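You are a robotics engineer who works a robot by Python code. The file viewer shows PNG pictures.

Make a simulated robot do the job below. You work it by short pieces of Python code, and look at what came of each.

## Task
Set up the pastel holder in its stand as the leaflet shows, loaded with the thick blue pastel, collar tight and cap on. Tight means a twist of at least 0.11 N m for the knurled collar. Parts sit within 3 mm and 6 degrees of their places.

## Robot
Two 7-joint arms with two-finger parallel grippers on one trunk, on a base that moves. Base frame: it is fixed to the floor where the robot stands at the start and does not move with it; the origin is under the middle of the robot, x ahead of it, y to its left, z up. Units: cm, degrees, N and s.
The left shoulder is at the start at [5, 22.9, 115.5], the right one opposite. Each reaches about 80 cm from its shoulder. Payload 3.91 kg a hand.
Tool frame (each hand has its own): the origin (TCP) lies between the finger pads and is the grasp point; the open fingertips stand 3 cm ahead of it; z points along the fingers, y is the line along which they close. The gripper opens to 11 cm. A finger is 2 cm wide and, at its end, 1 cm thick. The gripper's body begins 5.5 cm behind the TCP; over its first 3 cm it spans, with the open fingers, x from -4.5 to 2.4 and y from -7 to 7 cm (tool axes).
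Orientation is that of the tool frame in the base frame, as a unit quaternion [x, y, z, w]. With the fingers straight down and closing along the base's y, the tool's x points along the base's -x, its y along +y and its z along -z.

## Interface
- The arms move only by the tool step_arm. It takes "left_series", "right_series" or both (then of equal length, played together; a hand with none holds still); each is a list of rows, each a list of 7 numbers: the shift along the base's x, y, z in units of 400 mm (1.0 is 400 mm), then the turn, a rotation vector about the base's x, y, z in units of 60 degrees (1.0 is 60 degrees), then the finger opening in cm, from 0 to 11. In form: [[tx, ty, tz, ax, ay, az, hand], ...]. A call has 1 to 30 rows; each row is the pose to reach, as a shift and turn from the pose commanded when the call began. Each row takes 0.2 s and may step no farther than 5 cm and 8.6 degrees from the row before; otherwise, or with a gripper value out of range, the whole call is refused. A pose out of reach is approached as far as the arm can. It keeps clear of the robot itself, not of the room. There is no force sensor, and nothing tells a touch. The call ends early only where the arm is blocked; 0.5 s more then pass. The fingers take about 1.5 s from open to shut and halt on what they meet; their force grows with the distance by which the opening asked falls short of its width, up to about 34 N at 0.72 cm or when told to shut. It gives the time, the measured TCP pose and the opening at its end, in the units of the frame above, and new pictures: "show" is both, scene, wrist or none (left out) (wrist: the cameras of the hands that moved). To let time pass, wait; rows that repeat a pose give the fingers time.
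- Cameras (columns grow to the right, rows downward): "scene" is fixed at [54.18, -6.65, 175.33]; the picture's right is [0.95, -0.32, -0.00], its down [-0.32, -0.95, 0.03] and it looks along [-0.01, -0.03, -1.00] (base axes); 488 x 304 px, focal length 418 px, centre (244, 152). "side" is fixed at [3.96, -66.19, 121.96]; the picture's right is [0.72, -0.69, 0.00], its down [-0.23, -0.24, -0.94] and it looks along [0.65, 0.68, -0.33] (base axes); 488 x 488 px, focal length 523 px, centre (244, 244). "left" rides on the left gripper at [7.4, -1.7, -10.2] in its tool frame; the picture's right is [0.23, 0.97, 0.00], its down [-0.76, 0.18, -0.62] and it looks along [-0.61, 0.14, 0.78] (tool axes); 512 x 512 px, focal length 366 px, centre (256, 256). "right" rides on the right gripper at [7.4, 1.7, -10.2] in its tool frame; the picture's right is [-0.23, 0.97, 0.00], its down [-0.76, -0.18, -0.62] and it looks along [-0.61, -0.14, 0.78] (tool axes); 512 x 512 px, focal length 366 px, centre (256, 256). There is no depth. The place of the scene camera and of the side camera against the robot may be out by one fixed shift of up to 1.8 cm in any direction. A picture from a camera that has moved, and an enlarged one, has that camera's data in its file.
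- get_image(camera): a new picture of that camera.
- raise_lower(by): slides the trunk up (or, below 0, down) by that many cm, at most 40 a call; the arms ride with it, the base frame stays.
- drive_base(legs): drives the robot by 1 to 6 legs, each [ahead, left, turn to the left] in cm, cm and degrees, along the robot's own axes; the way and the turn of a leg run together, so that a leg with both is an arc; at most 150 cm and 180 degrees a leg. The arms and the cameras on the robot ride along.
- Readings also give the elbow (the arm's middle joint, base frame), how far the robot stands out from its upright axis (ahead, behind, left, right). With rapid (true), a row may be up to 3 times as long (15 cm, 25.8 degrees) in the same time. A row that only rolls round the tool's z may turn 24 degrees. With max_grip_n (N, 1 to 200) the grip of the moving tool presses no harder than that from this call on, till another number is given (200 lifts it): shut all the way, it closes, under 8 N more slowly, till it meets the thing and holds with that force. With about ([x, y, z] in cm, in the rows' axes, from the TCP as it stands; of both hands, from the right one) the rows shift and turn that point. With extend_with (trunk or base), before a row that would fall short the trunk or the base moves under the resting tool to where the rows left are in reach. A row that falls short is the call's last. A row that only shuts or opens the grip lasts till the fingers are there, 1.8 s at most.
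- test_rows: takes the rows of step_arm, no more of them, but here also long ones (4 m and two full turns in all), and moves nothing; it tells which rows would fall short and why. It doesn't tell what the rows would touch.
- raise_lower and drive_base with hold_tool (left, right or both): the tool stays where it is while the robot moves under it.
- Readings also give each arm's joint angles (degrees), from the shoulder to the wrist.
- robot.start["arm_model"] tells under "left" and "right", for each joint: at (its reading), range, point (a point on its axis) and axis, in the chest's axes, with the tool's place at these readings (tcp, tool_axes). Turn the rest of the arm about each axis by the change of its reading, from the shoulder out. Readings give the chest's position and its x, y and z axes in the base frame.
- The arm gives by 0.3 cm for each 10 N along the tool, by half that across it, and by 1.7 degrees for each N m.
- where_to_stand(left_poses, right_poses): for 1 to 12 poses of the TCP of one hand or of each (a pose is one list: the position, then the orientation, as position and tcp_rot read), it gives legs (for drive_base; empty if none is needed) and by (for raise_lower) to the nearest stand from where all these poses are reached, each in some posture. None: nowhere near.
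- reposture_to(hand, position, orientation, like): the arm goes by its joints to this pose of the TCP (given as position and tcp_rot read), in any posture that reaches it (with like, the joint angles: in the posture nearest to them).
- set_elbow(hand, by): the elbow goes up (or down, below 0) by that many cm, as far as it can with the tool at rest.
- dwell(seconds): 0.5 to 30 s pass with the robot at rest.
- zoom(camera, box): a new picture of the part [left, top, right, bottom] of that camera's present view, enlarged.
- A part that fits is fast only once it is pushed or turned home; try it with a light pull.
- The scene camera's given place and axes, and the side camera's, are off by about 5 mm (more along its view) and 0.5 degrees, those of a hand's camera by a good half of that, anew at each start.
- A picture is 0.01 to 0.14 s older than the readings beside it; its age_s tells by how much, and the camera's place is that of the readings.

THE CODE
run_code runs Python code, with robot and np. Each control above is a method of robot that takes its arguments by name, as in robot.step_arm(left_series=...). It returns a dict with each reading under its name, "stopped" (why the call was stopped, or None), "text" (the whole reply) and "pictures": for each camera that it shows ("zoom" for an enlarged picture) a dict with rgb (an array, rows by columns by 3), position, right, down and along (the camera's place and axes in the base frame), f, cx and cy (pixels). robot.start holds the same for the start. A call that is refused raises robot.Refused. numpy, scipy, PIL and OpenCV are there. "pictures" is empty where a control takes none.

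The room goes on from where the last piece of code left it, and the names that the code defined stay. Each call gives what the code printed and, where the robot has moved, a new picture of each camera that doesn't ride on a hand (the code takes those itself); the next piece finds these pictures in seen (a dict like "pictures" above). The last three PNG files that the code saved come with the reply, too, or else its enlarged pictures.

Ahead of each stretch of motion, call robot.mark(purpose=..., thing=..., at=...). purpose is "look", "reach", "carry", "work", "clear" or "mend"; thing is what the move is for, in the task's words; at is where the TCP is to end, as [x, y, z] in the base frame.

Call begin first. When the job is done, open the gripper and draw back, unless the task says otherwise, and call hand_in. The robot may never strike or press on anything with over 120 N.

Request:
begin()

```text
The code runs in /workdir/runs/start0.
clock: 0.0
left_position: [46.99, 12.32, 104.94]
left_tcp_rot: [0.0, 1.0, 0.0, 0.0]
left_width: 11.01
left_joint angles: [107.4, 32.6, -97.9, 95.3, -75.3, 90.3, -118.2]
left_elbow: [30.81, 37.89, 123.38]
right_position: [32.33, -26.27, 115.43]
right_tcp_rot: [0.0, 1.0, 0.0, 0.0]
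right_width: 10.98
right_joint angles: [-8.8, 129.3, 32.8, 121.4, -46.7, 85.2, -135.7]
right_elbow: [9.92, -46.1, 135.68]
trunk travel left (down, up): [-37.5, 12.8]
robot x, y, heading: [0.25, 0.12, -0.1]
stands out: [51.5, 29.5, 44.3, 53.6]
chest position: [0.04, 0.01, 115.45]
chest axes: [[1.0, 0.0, 0.0], [0.0, 1.0, 0.0], [0.0, 0.0, 1.0]]
at 0 s; pictures: scene, side
```

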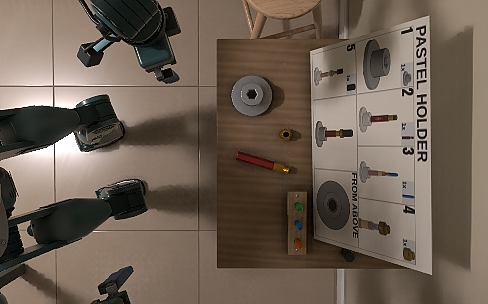

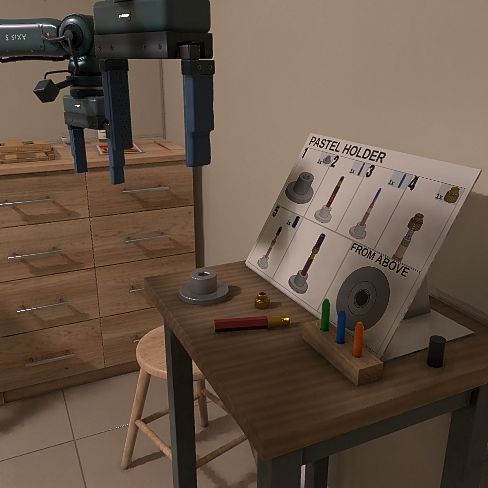

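```python
from PIL import Image
import json
def sv(p,name):
    Image.fromarray(np.asarray(p['rgb']).astype(np.uint8)).save(name)
def zm(cam,box,name):
    r=robot.zoom(camera=cam,box=box)
    p=r['pictures']['zoom']; sv(p,name); return p
print(robot.start.keys())
print({k:v for k,v in robot.start.items() if k not in('pictures','text')})
a=zm('side',[240,125,488,373],'a.png')
print(a['rgb'].shape,{k:v for k,v in a.items() if k!='rgb'})
b=zm('scene',[300,10,440,280],'b.png')
c=zm('scene',[215,60,365,270],'c.png')
```

```text
dict_keys(['stopped', 'text', 'clock', 'left_position', 'left_tcp_rot', 'left_width', 'left_joint angles', 'left_elbow', 'right_position', 'right_tcp_rot', 'right_width', 'right_joint angles', 'right_elbow', 'trunk travel left (down, up)', 'robot x, y, heading', 'stands out', 'chest position', 'chest axes', 'pictures', 'arm_model'])
{'stopped': None, 'clock': 0.0, 'left_position': [46.99, 12.32, 104.94], 'left_tcp_rot': [0.0, 1.0, 0.0, 0.0], 'left_width': 11.01, 'left_joint angles': [107.4, 32.6, -97.9, 95.3, -75.3, 90.3, -118.2], 'left_elbow': [30.81, 37.89, 123.38], 'right_position': [32.33, -26.27, 115.43], 'right_tcp_rot': [0.0, 1.0, 0.0, 0.0], 'right_width': 10.98, 'right_joint angles': [-8.8, 129.3, 32.8, 121.4, -46.7, 85.2, -135.7], 'right_elbow': [9.92, -46.1, 135.68], 'trunk travel left (down, up)': [-37.5, 12.8], 'robot x, y, heading': [0.25, 0.12, -0.1], 'stands out': [51.5, 29.5, 44.3, 53.6], 'chest position': [0.04, 0.01, 115.45], 'chest axes': [[1.0, 0.0, 0.0], [0.0, 1.0, 0.0], [0.0, 0.0, 1.0]], 'arm_model': {'left': {'at': [107.39, 32.57, -97.89, 95.32, -75.33, 90.28, -118.18], 'range': [[-66.0, 170.0], [-23.0, 147.0], [-147.0, 147.0], [2.0, 144.0], [-164.0, 164.0], [-115.0, 115.0], [-172.0, 172.0]], 'point': [[5.0, 16.46, 0.0], [5.0,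 22.9, 0.0], [12.48, 27.91, 2.34], [31.03, 37.92, 7.86], [37.27, 30.38, 8.42], [46.92, 12.41, 8.52], [46.93, 12.41, 3.02]], 'axis': [[0.0, -1.0, 0.0], [-0.2988, 0.0, 0.9543], [-0.8042, -0.5384, -0.2518], [0.2255, 0.1157, -0.9674], [-0.473, 0.881, -0.0049], [0.881, 0.473, 0.0001], [-0.0001, 0.0, 1.0]], 'slides': [False, False, False, False, False, False, False], 'tcp': [46.93, 12.41, -10.48], 'tool_axes': [[-1.0, -0.0009, -0.0001], [-0.0009, 1.0, 0.0], [0.0001, 0.0, -1.0]]}, 'right': {'at': [-8.84, 129.28, 32.83, 121.43, -46.73, 85.22, -135.67], 'range': [[-66.0, 170.0], [-23.0, 147.0], [-147.0, 147.0], [2.0, 144.0], [-164.0, 164.0], [-115.0, 115.0], [-172.0, 172.0]], 'point': [[5.0, -16.46, 0.0], [5.0, -22.9, 0.0], [5.91, -30.1, 5.82], [9.81, -46.21, 19.97], [17.75, -40.48, 20.54], [32.29, -26.27, 18.85], [32.29, -26.27, 13.35]], 'axis': [[0.0, -1.0, 0.0], [-0.9881, 0.0, 0.1537], [0.0973, -0.774, 0.6256], [-0.4358, 0.532, 0.726], [0.7127, 0.6966, -0.0826], [-0.6989, 0.7152, 0.0005], [0.0001, 0.0008, -1.0]], 'slides': [False, False, False, False, False, False, False], 'tcp': [32.29, -26.26, -0.15], 'tool_axes': [[-1.0, -0.0003, -0.0001], [-0.0003, 1.0, 0.0008], [0.0001, 0.0008, -1.0]]}}}
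(488, 488, 3) {'position': array([  3.96, -66.19, 121.96]), 'right': array([ 0.7211, -0.6929,  0.    ]), 'down': array([-0.2313, -0.2407, -0.9426]), 'along': array([ 0.6531,  0.6797, -0.3339]), 'f': 1029.5, 'cx': 7.9, 'cy': 234.2, 'age_s': 0.09}
at 0 s; pictures: a.png, b.png, c.png
```

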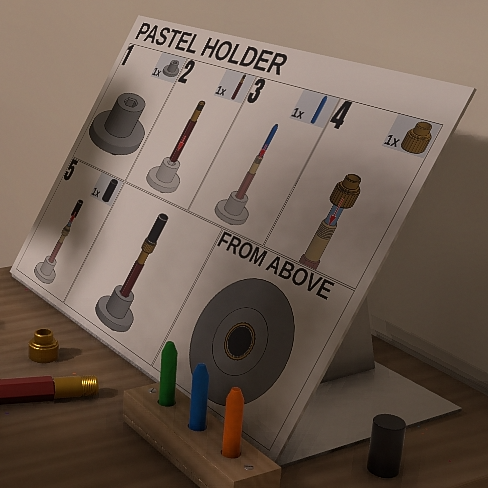

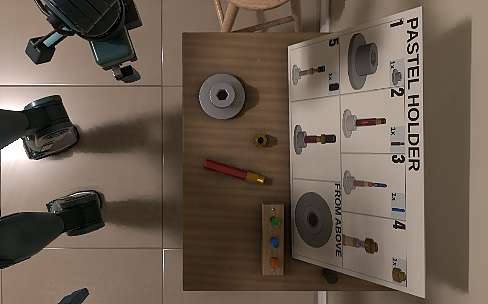

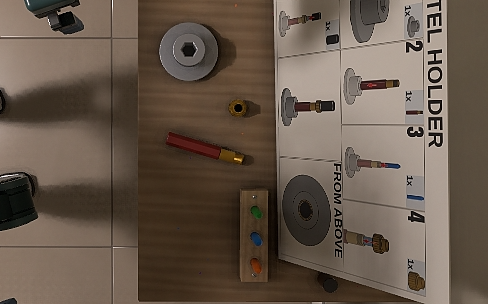

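```python
def up(p,name,k=2):
    im=Image.fromarray(np.asarray(p['rgb']).astype(np.uint8)); im=im.resize((im.width*k,im.height*k),Image.LANCZOS); im.save(name)
def zm(cam,box,name,k=2):
    r=robot.zoom(camera=cam,box=box)
    p=r['pictures']['zoom']; up(p,name,k); return p
a=zm('side',[275,145,365,235],'a.png')
b=zm('side',[355,160,470,275],'b.png')
c=zm('side',[245,205,345,305],'c.png')
```

```text
at 0 s; pictures: a.png, b.png, c.png
```

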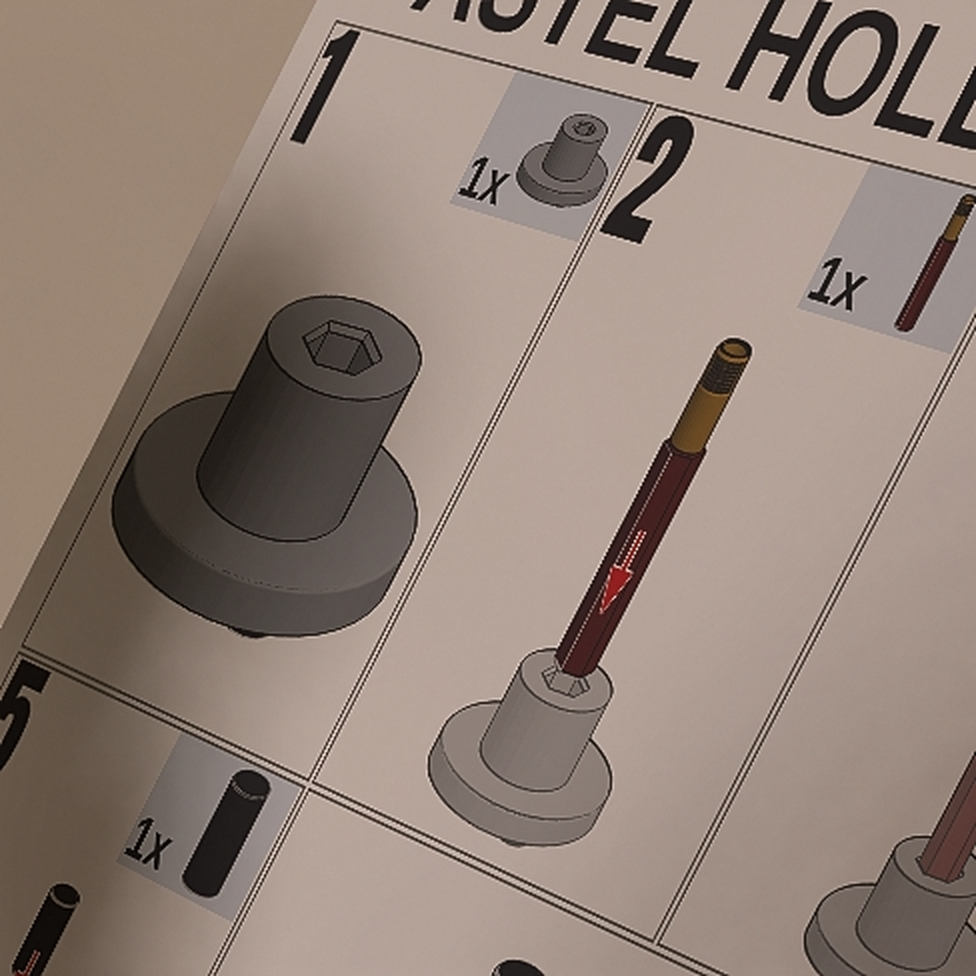

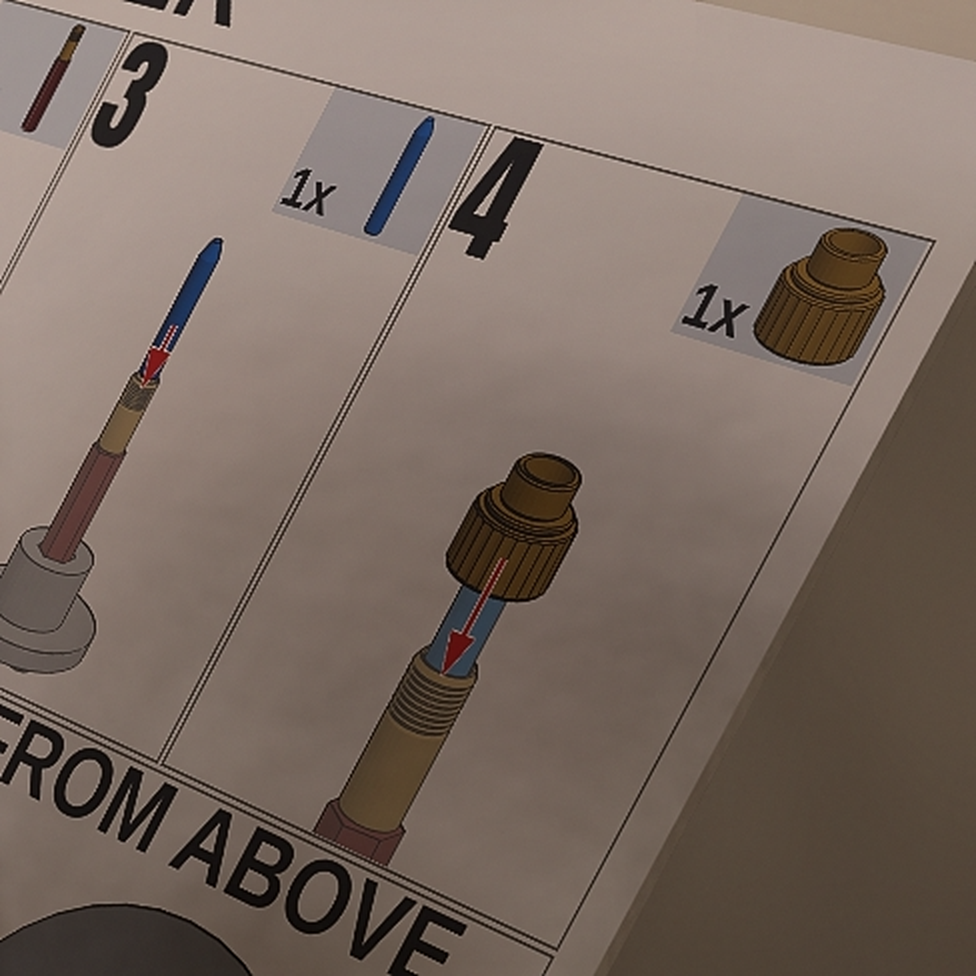

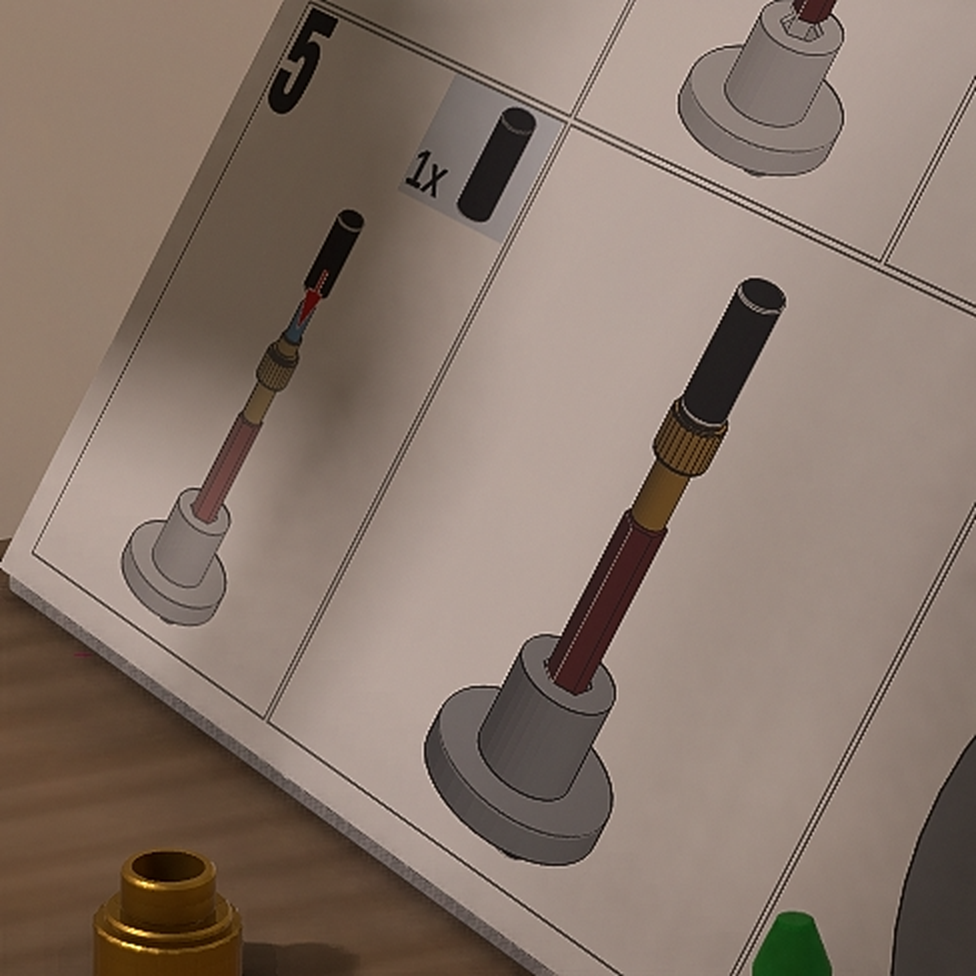

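```python
s1=zm('side',[165,245,247,327],'a.png')
s2=zm('side',[205,265,305,365],'b.png')
s3=zm('side',[295,285,395,385],'c.png')
```

```text
at 0 s; pictures: a.png, b.png, c.png
```

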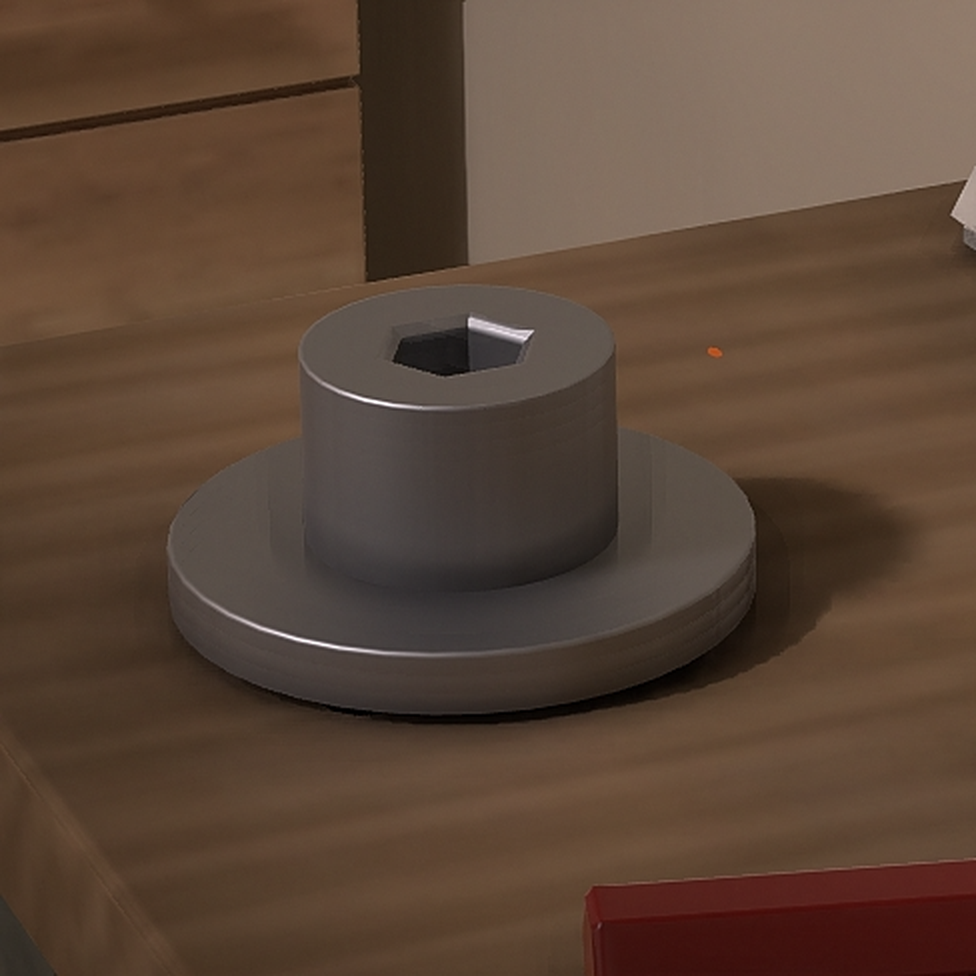

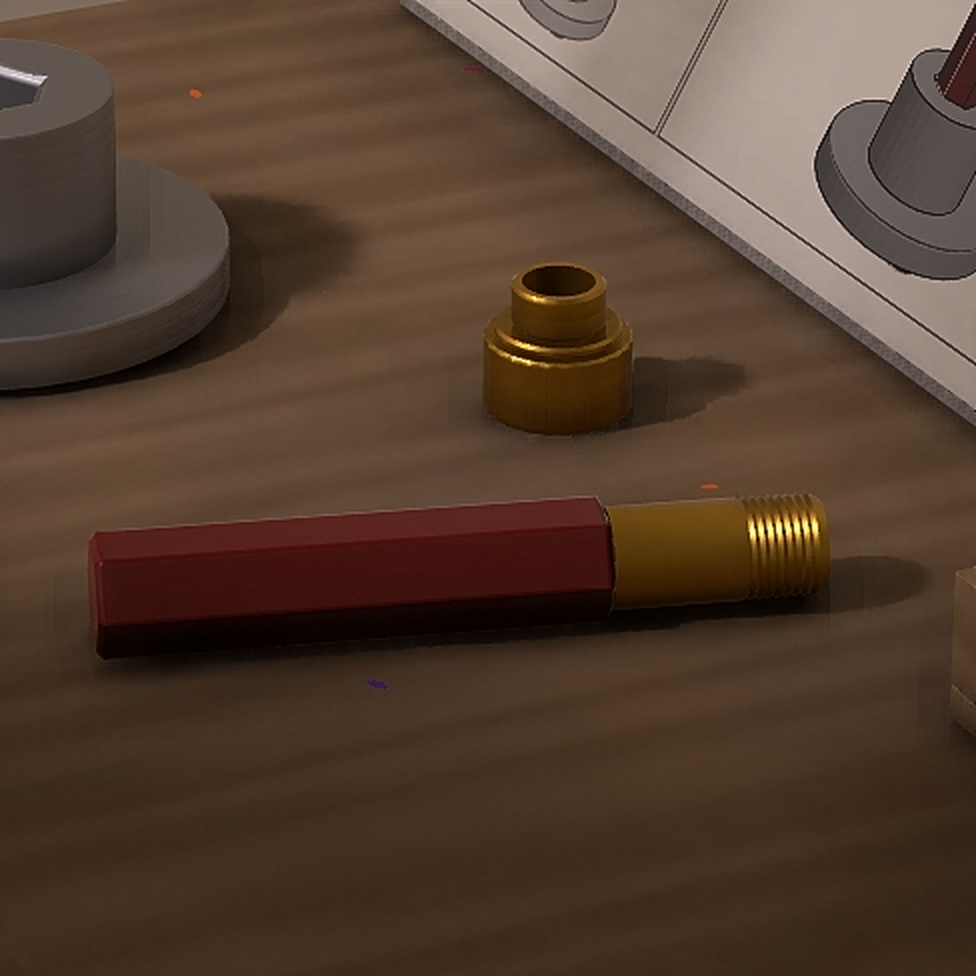

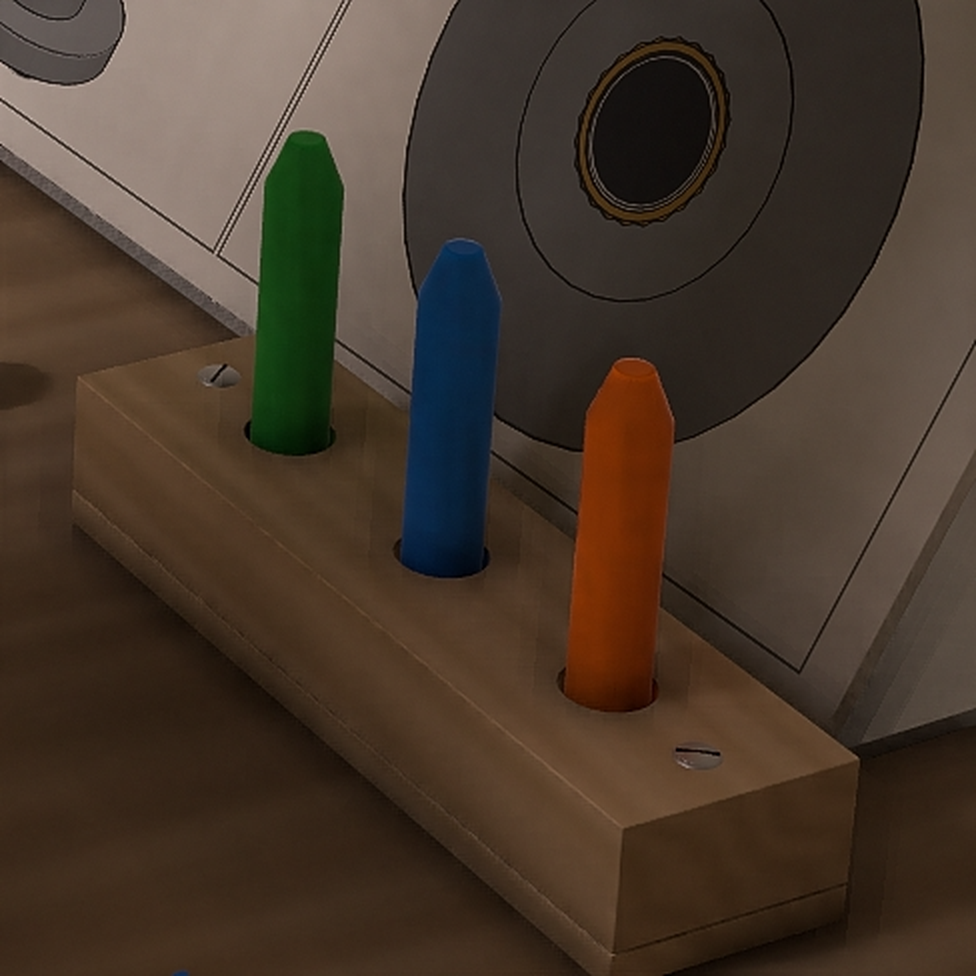

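```python
t1=zm('scene',[211,70,293,121],'a.png')
t2=zm('scene',[225,120,315,176],'b.png')
t3=zm('scene',[265,188,375,272],'c.png')
for t in (t1,t2,t3,s1,s2,s3): print({k:v for k,v in t.items() if k!='rgb'},t['rgb'].shape)
```

```text
{'position': array([ 54.18,  -6.65, 175.33]), 'right': array([ 9.474e-01, -3.200e-01, -9.000e-04]), 'down': array([-0.3198, -0.9469,  0.0336]), 'along': array([-0.0117, -0.0316, -0.9994]), 'f': 2485.3, 'cx': 196.4, 'cy': 488.2, 'age_s': 0.116} (304, 488, 3)
{'position': array([ 54.18,  -6.65, 175.33]), 'right': array([ 9.474e-01, -3.200e-01, -9.000e-04]), 'down': array([-0.3198, -0.9469,  0.0336]), 'along': array([-0.0117, -0.0316, -0.9994]), 'f': 2264.4, 'cx': 103.0, 'cy': 173.7, 'age_s': 0.116} (304, 488, 3)
{'position': array([ 54.18,  -6.65, 175.33]), 'right': array([ 9.474e-01, -3.200e-01, -9.000e-04]), 'down': array([-0.3198, -0.9469,  0.0336]), 'along': array([-0.0117, -0.0316, -0.9994]), 'f': 1511.4, 'cx': -31.0, 'cy': -130.3, 'age_s': 0.116} (304, 488, 3)
{'position': array([  3.96, -66.19, 121.96]), 'right': array([ 0.7211, -0.6929,  0.    ]), 'down': array([-0.2313, -0.2407, -0.9426]), 'along': array([ 0.6531,  0.6797, -0.3339]), 'f': 3113.5, 'cx': 470.1, 'cy': -6.0, 'age_s': 0.09} (488, 488, 3)
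{'position': array([  3.96, -66.19, 121.96]), 'right': array([ 0.7211, -0.6929,  0.    ]), 'down': array([-0.2313, -0.2407, -0.9426]), 'along': array([ 0.6531,  0.6797, -0.3339]), 'f': 2553.0, 'cx': 190.3, 'cy': -102.5, 'age_s': 0.09} (488, 488, 3)
{'position': array([  3.96, -66.19, 121.96]), 'right': array([ 0.7211, -0.6929,  0.    ]), 'down': array([-0.2313, -0.2407, -0.9426]), 'along': array([ 0.6531,  0.6797, -0.3339]), 'f': 2553.0, 'cx': -248.9, 'cy': -200.1, 'age_s': 0.09} (488, 488, 3)
at 0 s; pictures: a.png, b.png, c.png
```

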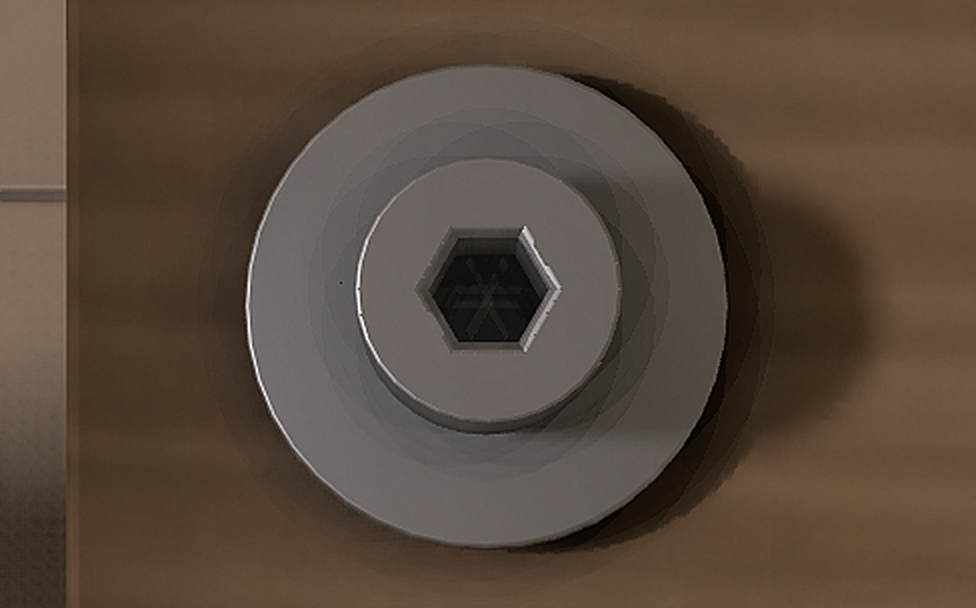

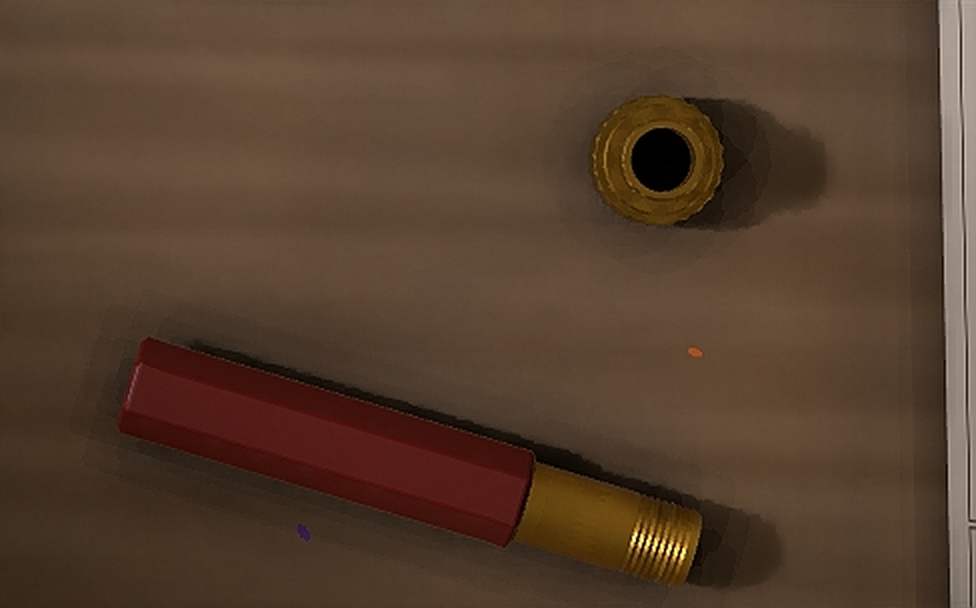

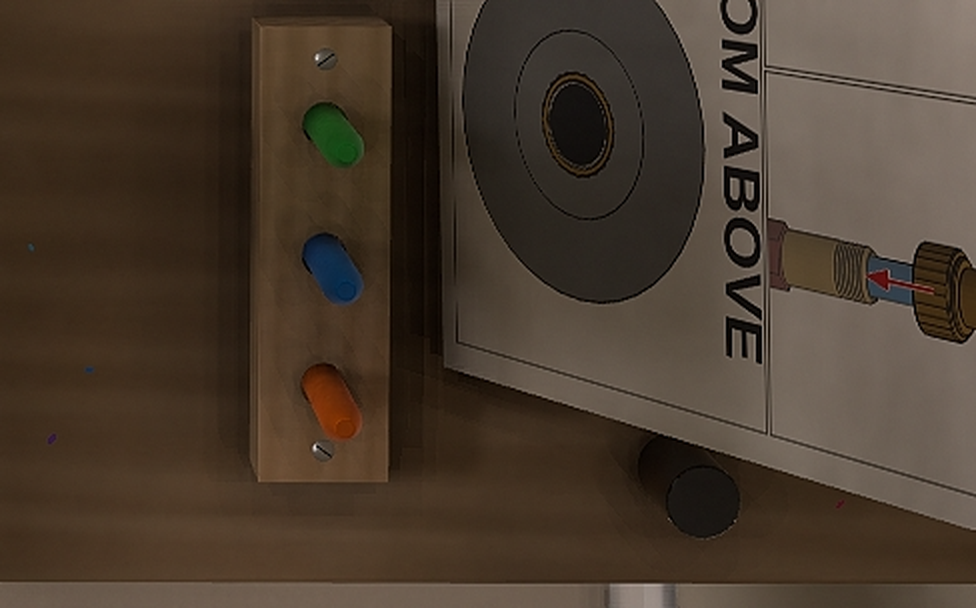

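```python
def ray(p,u,v,k=2):
    u=u/k; v=v/k
    d=np.array(p['along'])+np.array(p['right'])*(u-p['cx'])/p['f']+np.array(p['down'])*(v-p['cy'])/p['f']
    return np.array(p['position'],float), d/np.linalg.norm(d)
def tri(*rs):
    A=np.zeros((3,3));b=np.zeros(3)
    for o,d in rs:
        M=np.eye(3)-np.outer(d,d);A+=M;b+=M@o
    x=np.linalg.solve(A,b)
    return x,[round(float(np.linalg.norm(np.cross(x-o,d))),3) for o,d in rs]
def onz(r,z):
    o,d=r; return o+d*(z-o[2])/d[2]
def proj(p,X,k=2):
    d=np.array(X)-np.array(p['position']); z=d@np.array(p['along'])
    return np.array([(p['cx']+p['f']*(d@np.array(p['right']))/z)*k,(p['cy']+p['f']*(d@np.array(p['down']))/z)*k])
np.set_printoptions(precision=3,suppress=True)
print('stand top',tri(ray(t1,489,289),ray(s1,458,346)))
print('stand flange top',tri(ray(t1,487,306),ray(s1,461,538)))
print('collar top',tri(ray(t2,661,160),ray(s2,559,280)))
print('speck orange',tri(ray(t2,695,352),ray(s2,709,487)))
print('speck purple',tri(ray(t2,303,532),ray(s2,377,685)))
print('green',tri(ray(t3,346,153),ray(s3,306,138)))
print('blue',tri(ray(t3,346,291),ray(s3,461,247)))
print('orange',tri(ray(t3,344,427),ray(s3,636,367)))
print('screw1',tri(ray(t3,325,59),ray(s3,218,376)))
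print('screw2',tri(ray(t3,322,450),ray(s3,698,756)))
print('rack corner',tri(ray(t3,258,481),ray(s3,624,828)),tri(ray(t3,388,481),ray(s3,858,760)))
print('holder top face butt', tri(ray(t2,126,412),ray(s2,103,560)))
print('holder top face front', tri(ray(t2,517,519),ray(s2,606,524)))
s4=zm('side',[400,300,482,382],'a.png')
t4=zm('scene',[305,225,387,276],'b.png')
s5=zm('side',[230,110,488,368],'c.png')
```

```text
stand top (array([58.829,  1.612, 85.434]), [0.124, 0.124])
stand flange top (array([58.835,  1.636, 82.246]), [0.098, 0.098])
collar top (array([63.125, -8.986, 83.719]), [0.127, 0.127])
speck orange (array([ 62.748, -13.038,  81.278]), [0.103, 0.103])
speck purple (array([ 53.855, -13.997,  81.279]), [0.127, 0.127])
green (array([ 60.545, -24.492,  88.868]), [0.108, 0.108])
blue (array([ 59.27 , -28.268,  88.876]), [0.09, 0.09])
orange (array([ 57.998, -32.041,  88.864]), [0.139, 0.139])
screw1 (array([ 61.211, -22.585,  83.898]), [0.109, 0.109])
screw2 (array([ 57.345, -33.937,  83.906]), [0.126, 0.126])
rack corner (array([ 55.193, -34.224,  83.875]), [0.123, 0.123]) (array([ 58.933, -35.477,  83.854]), [0.094, 0.094])
holder top face butt (array([ 51.235, -10.379,  83.099]), [0.133, 0.133])
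holder top face front (array([ 58.076, -15.003,  83.002]), [0.113, 0.113])
at 0 s; pictures: a.png, b.png, c.png
```

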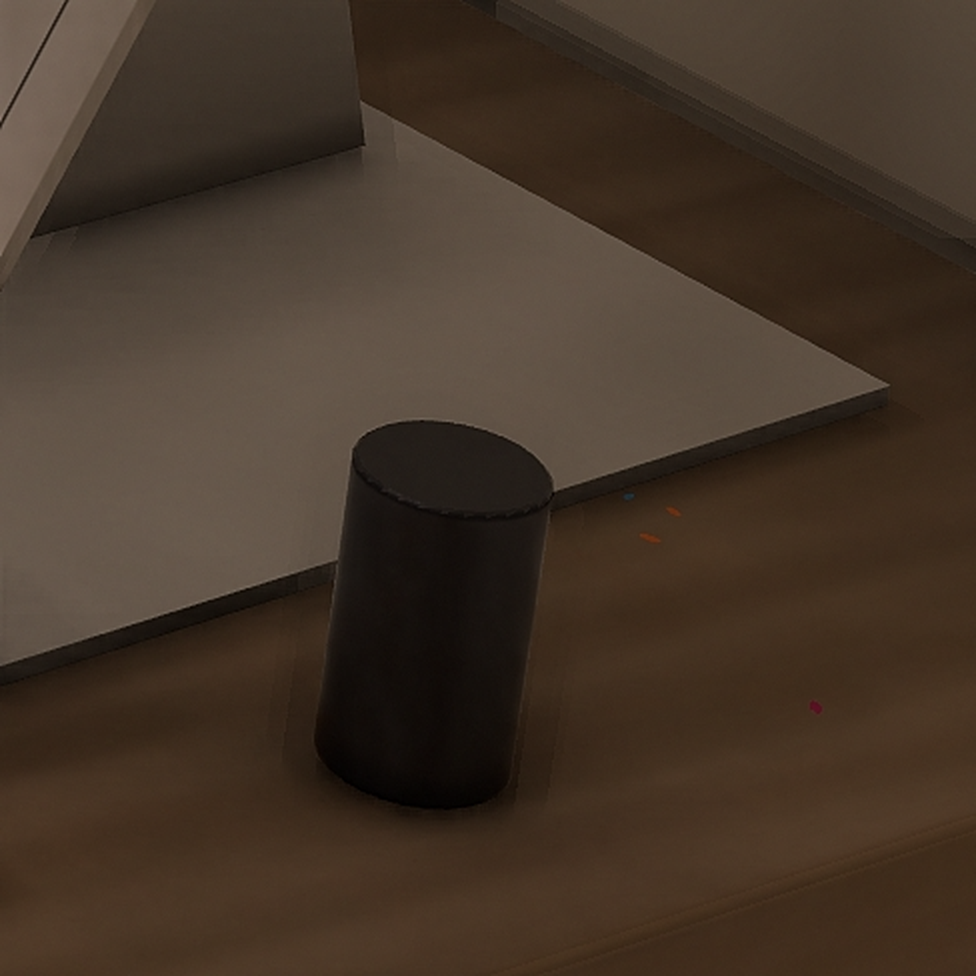

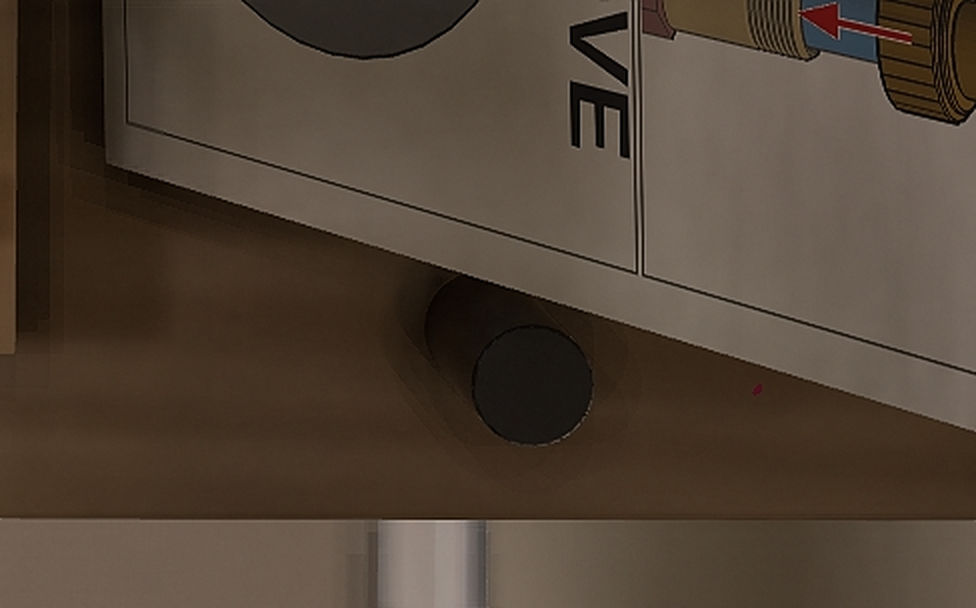

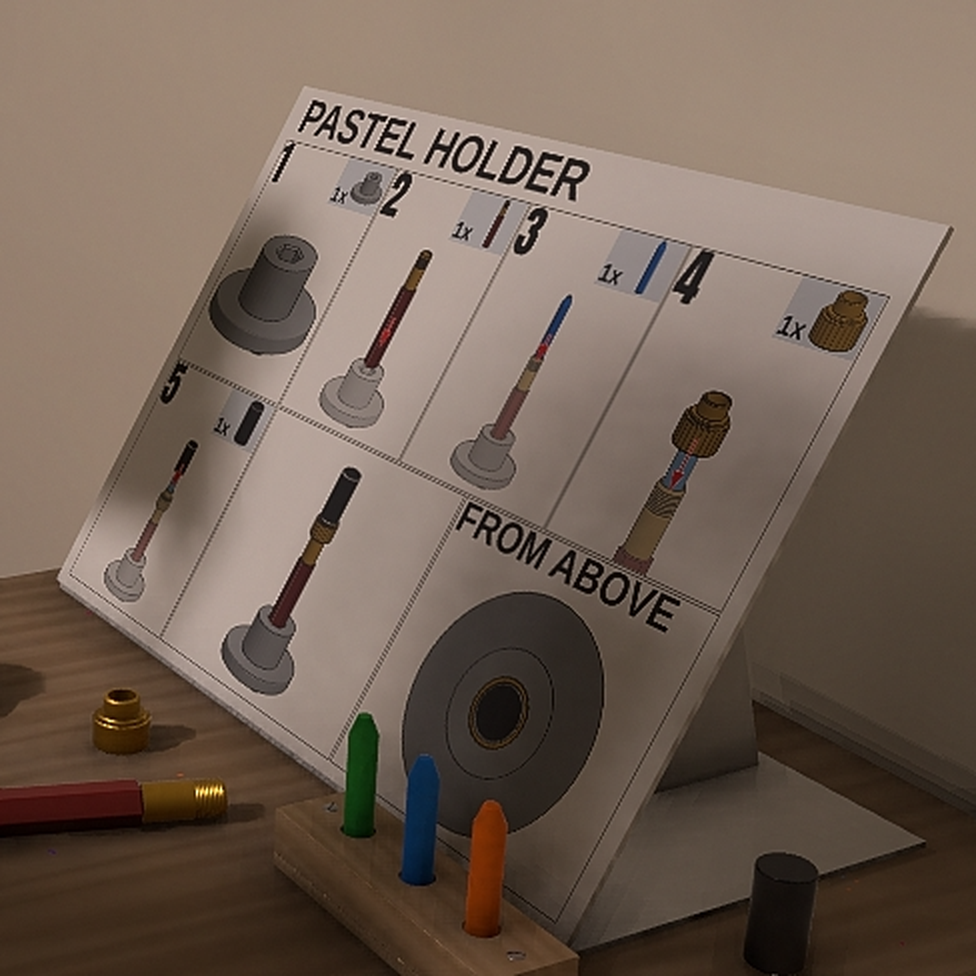

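```python
sc=robot.start['pictures']['scene']; sd=robot.start['pictures']['side']
print('cap top',tri(ray(t4,533,385),ray(s4,452,469)))
print('pink speck',tri(ray(t4,757,389),ray(s4,816,707)))
print('leaflet TL',tri(ray(sc,430,15,1),ray(s5,304,86)))
print('leaflet TR',tri(ray(sc,432,274,1),ray(s5,951,227)))
print('leaflet BL',tri(ray(sc,310,51,1),ray(s5,57,580)))
print('leaflet BR',tri(ray(t4,106,163),ray(s5,568,945)))
Z0=81.28
def dist(p,a,b,z): return np.linalg.norm(onz(ray(p,*a),z)-onz(ray(p,*b),z))
print('cap dia',dist(t4,(473,385),(594,385),85.7))
print('stand flange',dist(t1,(246,306),(728,306),82.3),'boss',dist(t1,(357,289),(621,289),85.4),'hex AF outer',dist(t1,(489,227),(489,351),85.4),'inner',dist(t1,(489,237),(489,342),85.2),'inner AC',dist(t1,(430,289),(549,289),85.2))
print('collar',dist(t2,(592,160),(724,160),82.6),'neck',dist(t2,(622,160),(701,160),83.7),'hole',dist(t2,(631,160),(691,160),83.7))
print('holder AC',dist(t2,(148,338),(119,429),82.2),'tube',dist(t2,(600,479),(580,558),82.2))
for n,(u,v) in dict(butt=(132,384),hexend=(521,499),tip=(695,549)).items(): print(n,onz(ray(t2,u,v),82.2))
print('pastel dia',dist(t3,(310,277),(351,253),86))
for uv in [(217,39),(217,268),(340,39),(420,268)]: print(onz(ray(sc,*uv,1),Z0))
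print('hex corners',[onz(ray(t1,*uv),85.43) for uv in [(416,289),(561,289),(452,227),(525,227),(525,351),(452,351)]])
print(robot.start['text'])
```

```text
cap top (array([ 67.637, -38.652,  85.244]), [0.068, 0.068])
pink speck (array([ 72.24 , -41.474,  81.334]), [0.062, 0.062])
leaflet TL (array([ 88.662,   2.462, 107.716]), [0.027, 0.027])
leaflet TR (array([ 76.197, -37.649, 107.622]), [0.066, 0.066])
leaflet BL (array([74.287,  6.89 , 81.758]), [0.143, 0.143])
leaflet BR (array([ 61.863, -33.27 ,  82.05 ]), [0.184, 0.184])
cap dia 2.2008044104379976
stand flange 8.985359734489634 boss 4.756898766688562 hex AF outer 2.2253210079730468 inner 1.8885477146476453 inner AC 2.1489763836350098
collar 2.7001204878633733 neck 1.596809572264084 hole 1.2127670045121104
holder AC 1.9676192386018112 tube 1.6806198162426447
butt [51.406 -9.821 82.2  ]
hexend [ 58.237 -14.631  82.2  ]
tip [ 61.306 -16.757  82.2  ]
pastel dia 1.4125085000746915
[55.447 16.229 81.28 ]
[ 38.81  -32.674  81.28 ]
[81.464  7.435 81.28 ]
[ 82.549 -47.434  81.28 ]
hex corners [array([57.488,  2.112, 85.43 ]), array([59.963,  1.276, 85.43 ]), array([58.458,  2.958, 85.43 ]), array([59.703,  2.537, 85.43 ]), array([58.993,  0.429, 85.43 ]), array([57.747,  0.85 , 85.43 ])]
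clock: 0.0
left_position: [46.99, 12.32, 104.94]
left_tcp_rot: [0.0, 1.0, 0.0, 0.0]
left_width: 11.01
left_joint angles: [107.4, 32.6, -97.9, 95.3, -75.3, 90.3, -118.2]
left_elbow: [30.81, 37.89, 123.38]
right_position: [32.33, -26.27, 115.43]
right_tcp_rot: [0.0, 1.0, 0.0, 0.0]
right_width: 10.98
right_joint angles: [-8.8, 129.3, 32.8, 121.4, -46.7, 85.2, -135.7]
right_elbow: [9.92, -46.1, 135.68]
trunk travel left (down, up): [-37.5, 12.8]
robot x, y, heading: [0.25, 0.12, -0.1]
stands out: [51.5, 29.5, 44.3, 53.6]
chest position: [0.04, 0.01, 115.45]
chest axes: [[1.0, 0.0, 0.0], [0.0, 1.0, 0.0], [0.0, 0.0, 1.0]]
at 0 s; pictures: none, as the robot has not moved
```

```python
def gi(cam,name=None,k=2):
    p=robot.get_image(camera=cam)['pictures'][cam]
    if name: up(p,name,k)
    return p
L0=gi('left','a.png'); R0=gi('right','b.png')
s6=zm('side',[60,50,220,210],'c.png')
for t in (L0,R0): print({k:v for k,v in t.items() if k!='rgb'})
```

```text
{'position': array([ 39.72,  10.73, 115.12]), 'right': array([-0.228,  0.974, -0.001]), 'down': array([0.761, 0.179, 0.623]), 'along': array([ 0.607,  0.141, -0.782]), 'f': 366.1, 'cx': 256.0, 'cy': 256.0, 'age_s': 0.03}
{'position': array([ 24.85, -24.57, 125.89]), 'right': array([0.228, 0.974, 0.002]), 'down': array([ 0.761, -0.179,  0.623]), 'along': array([ 0.607, -0.141, -0.782]), 'f': 366.1, 'cx': 256.0, 'cy': 256.0, 'age_s': 0.022}
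at 0 s; pictures: a.png, b.png, c.png
```

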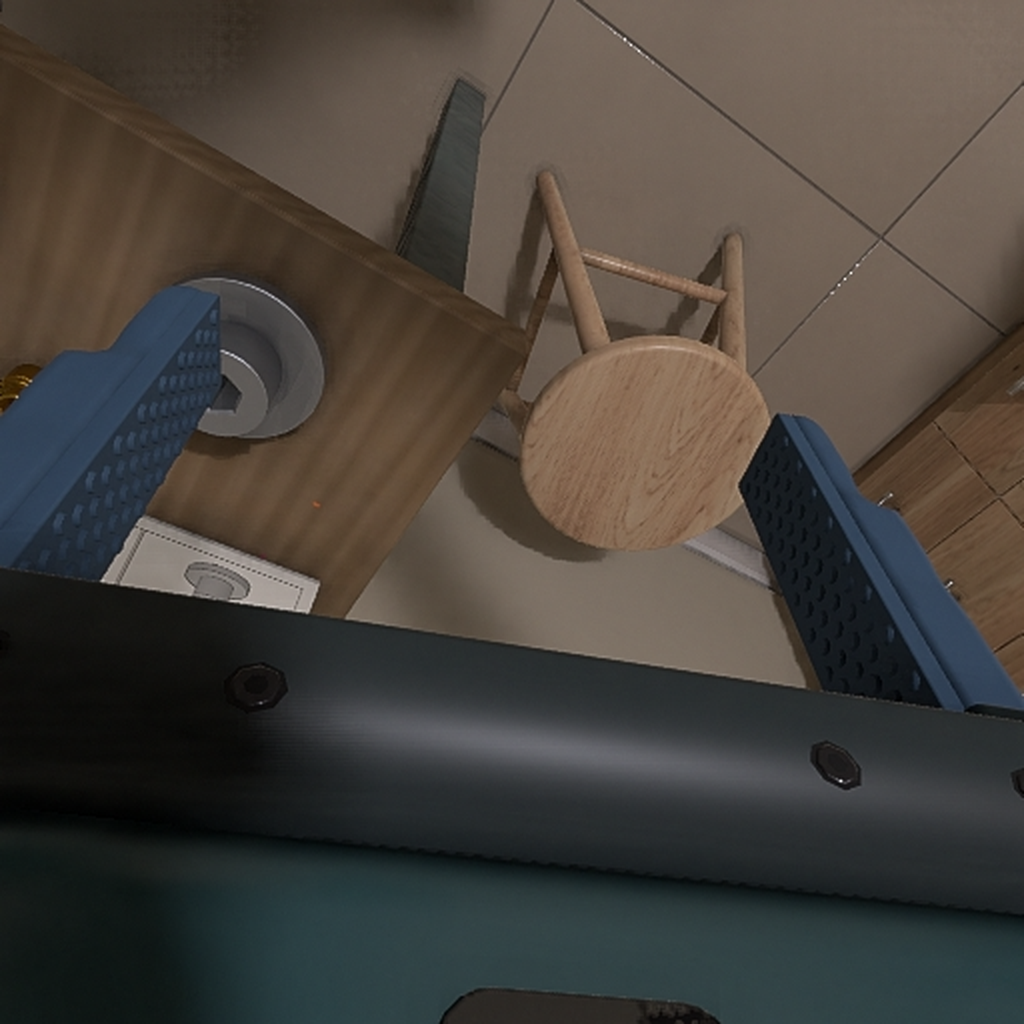

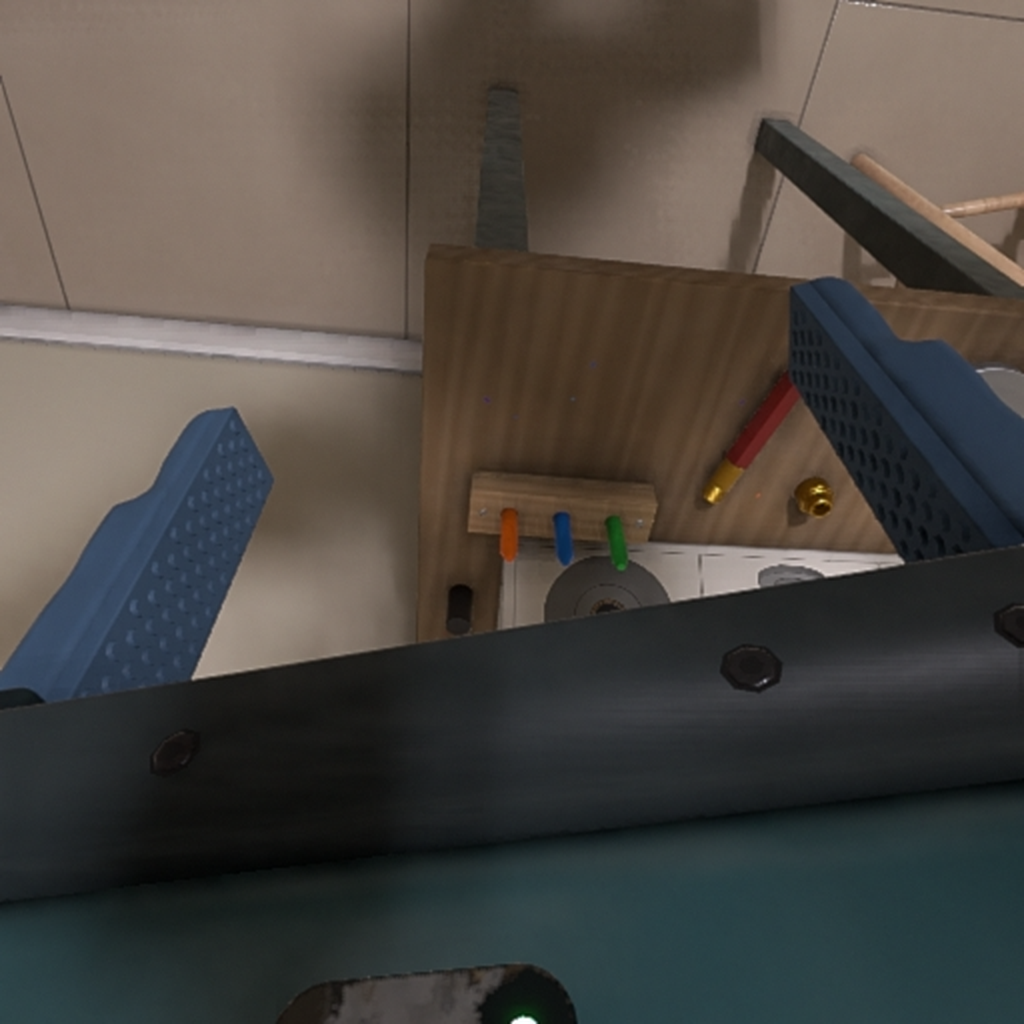

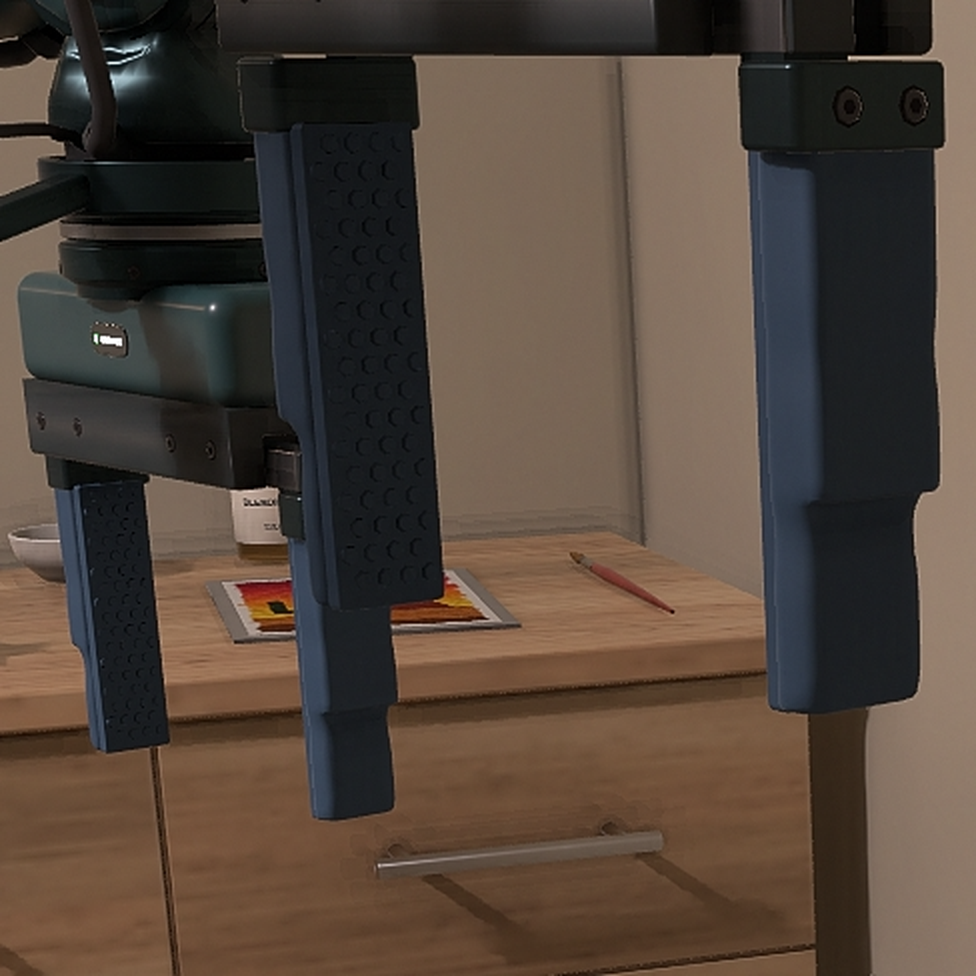

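```python
from PIL import ImageDraw
from scipy.spatial.transform import Rotation as Ro
def overlay(p,pts,name,k=2,gain=1.0):
    im=Image.fromarray(np.clip(np.asarray(p['rgb']).astype(float)*gain,0,255).astype(np.uint8)); im=im.resize((im.width*k,im.height*k),Image.LANCZOS)
    d=ImageDraw.Draw(im)
    for X in pts:
        u,v=proj(p,X,k); d.line([u-4,v,u+4,v],fill=(0,255,0)); d.line([u,v-4,u,v+4],fill=(0,255,0))
    im.save(name)
def tips(pos,q,w):
    R=Ro.from_quat(q).as_matrix()
    return [np.array(pos)+R@np.array([x,y*w/2,3]) for y in(1,-1) for x in (1,-1)]
st0=robot.start
TL=tips(st0['left_position'],st0['left_tcp_rot'],11); TR=tips(st0['right_position'],st0['right_tcp_rot'],11)
s7=zm('side',[62,120,144,202],'a.png'); overlay(s7,TL+TR,'a.png',gain=1.8)
s8=zm('side',[155,110,237,192],'b.png'); overlay(s8,TL+TR,'b.png',gain=1.8)
r1=zm('right',[200,150,440,390],'c.png')
print([proj(s7,X) for X in TL+TR]); print([proj(s8,X) for X in TR])
print([proj(L0,X) for X in TL]);print([proj(R0,X) for X in TR])
```

```text
[array([261.799, 720.326]), array([385.722, 699.865]), array([658.446, 849.712]), array([787.17 , 825.466]), array([759.022, 483.086]), array([962.243, 453.338]), array([1590.029,  686.977]), array([1802.735,  646.548])]
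[array([-347.778,  602.086]), array([-144.557,  572.338]), array([483.229, 805.977]), array([695.935, 765.548])]
[array([777.884, 406.728]), array([737.626, 482.814]), array([230.137, 288.164]), array([230.667, 382.   ])]
[array([782.973, 294.422]), array([783.245, 385.501]), array([248.981, 409.296]), array([288.101, 483.572])]
at 0 s; pictures: a.png, b.png, c.png
```

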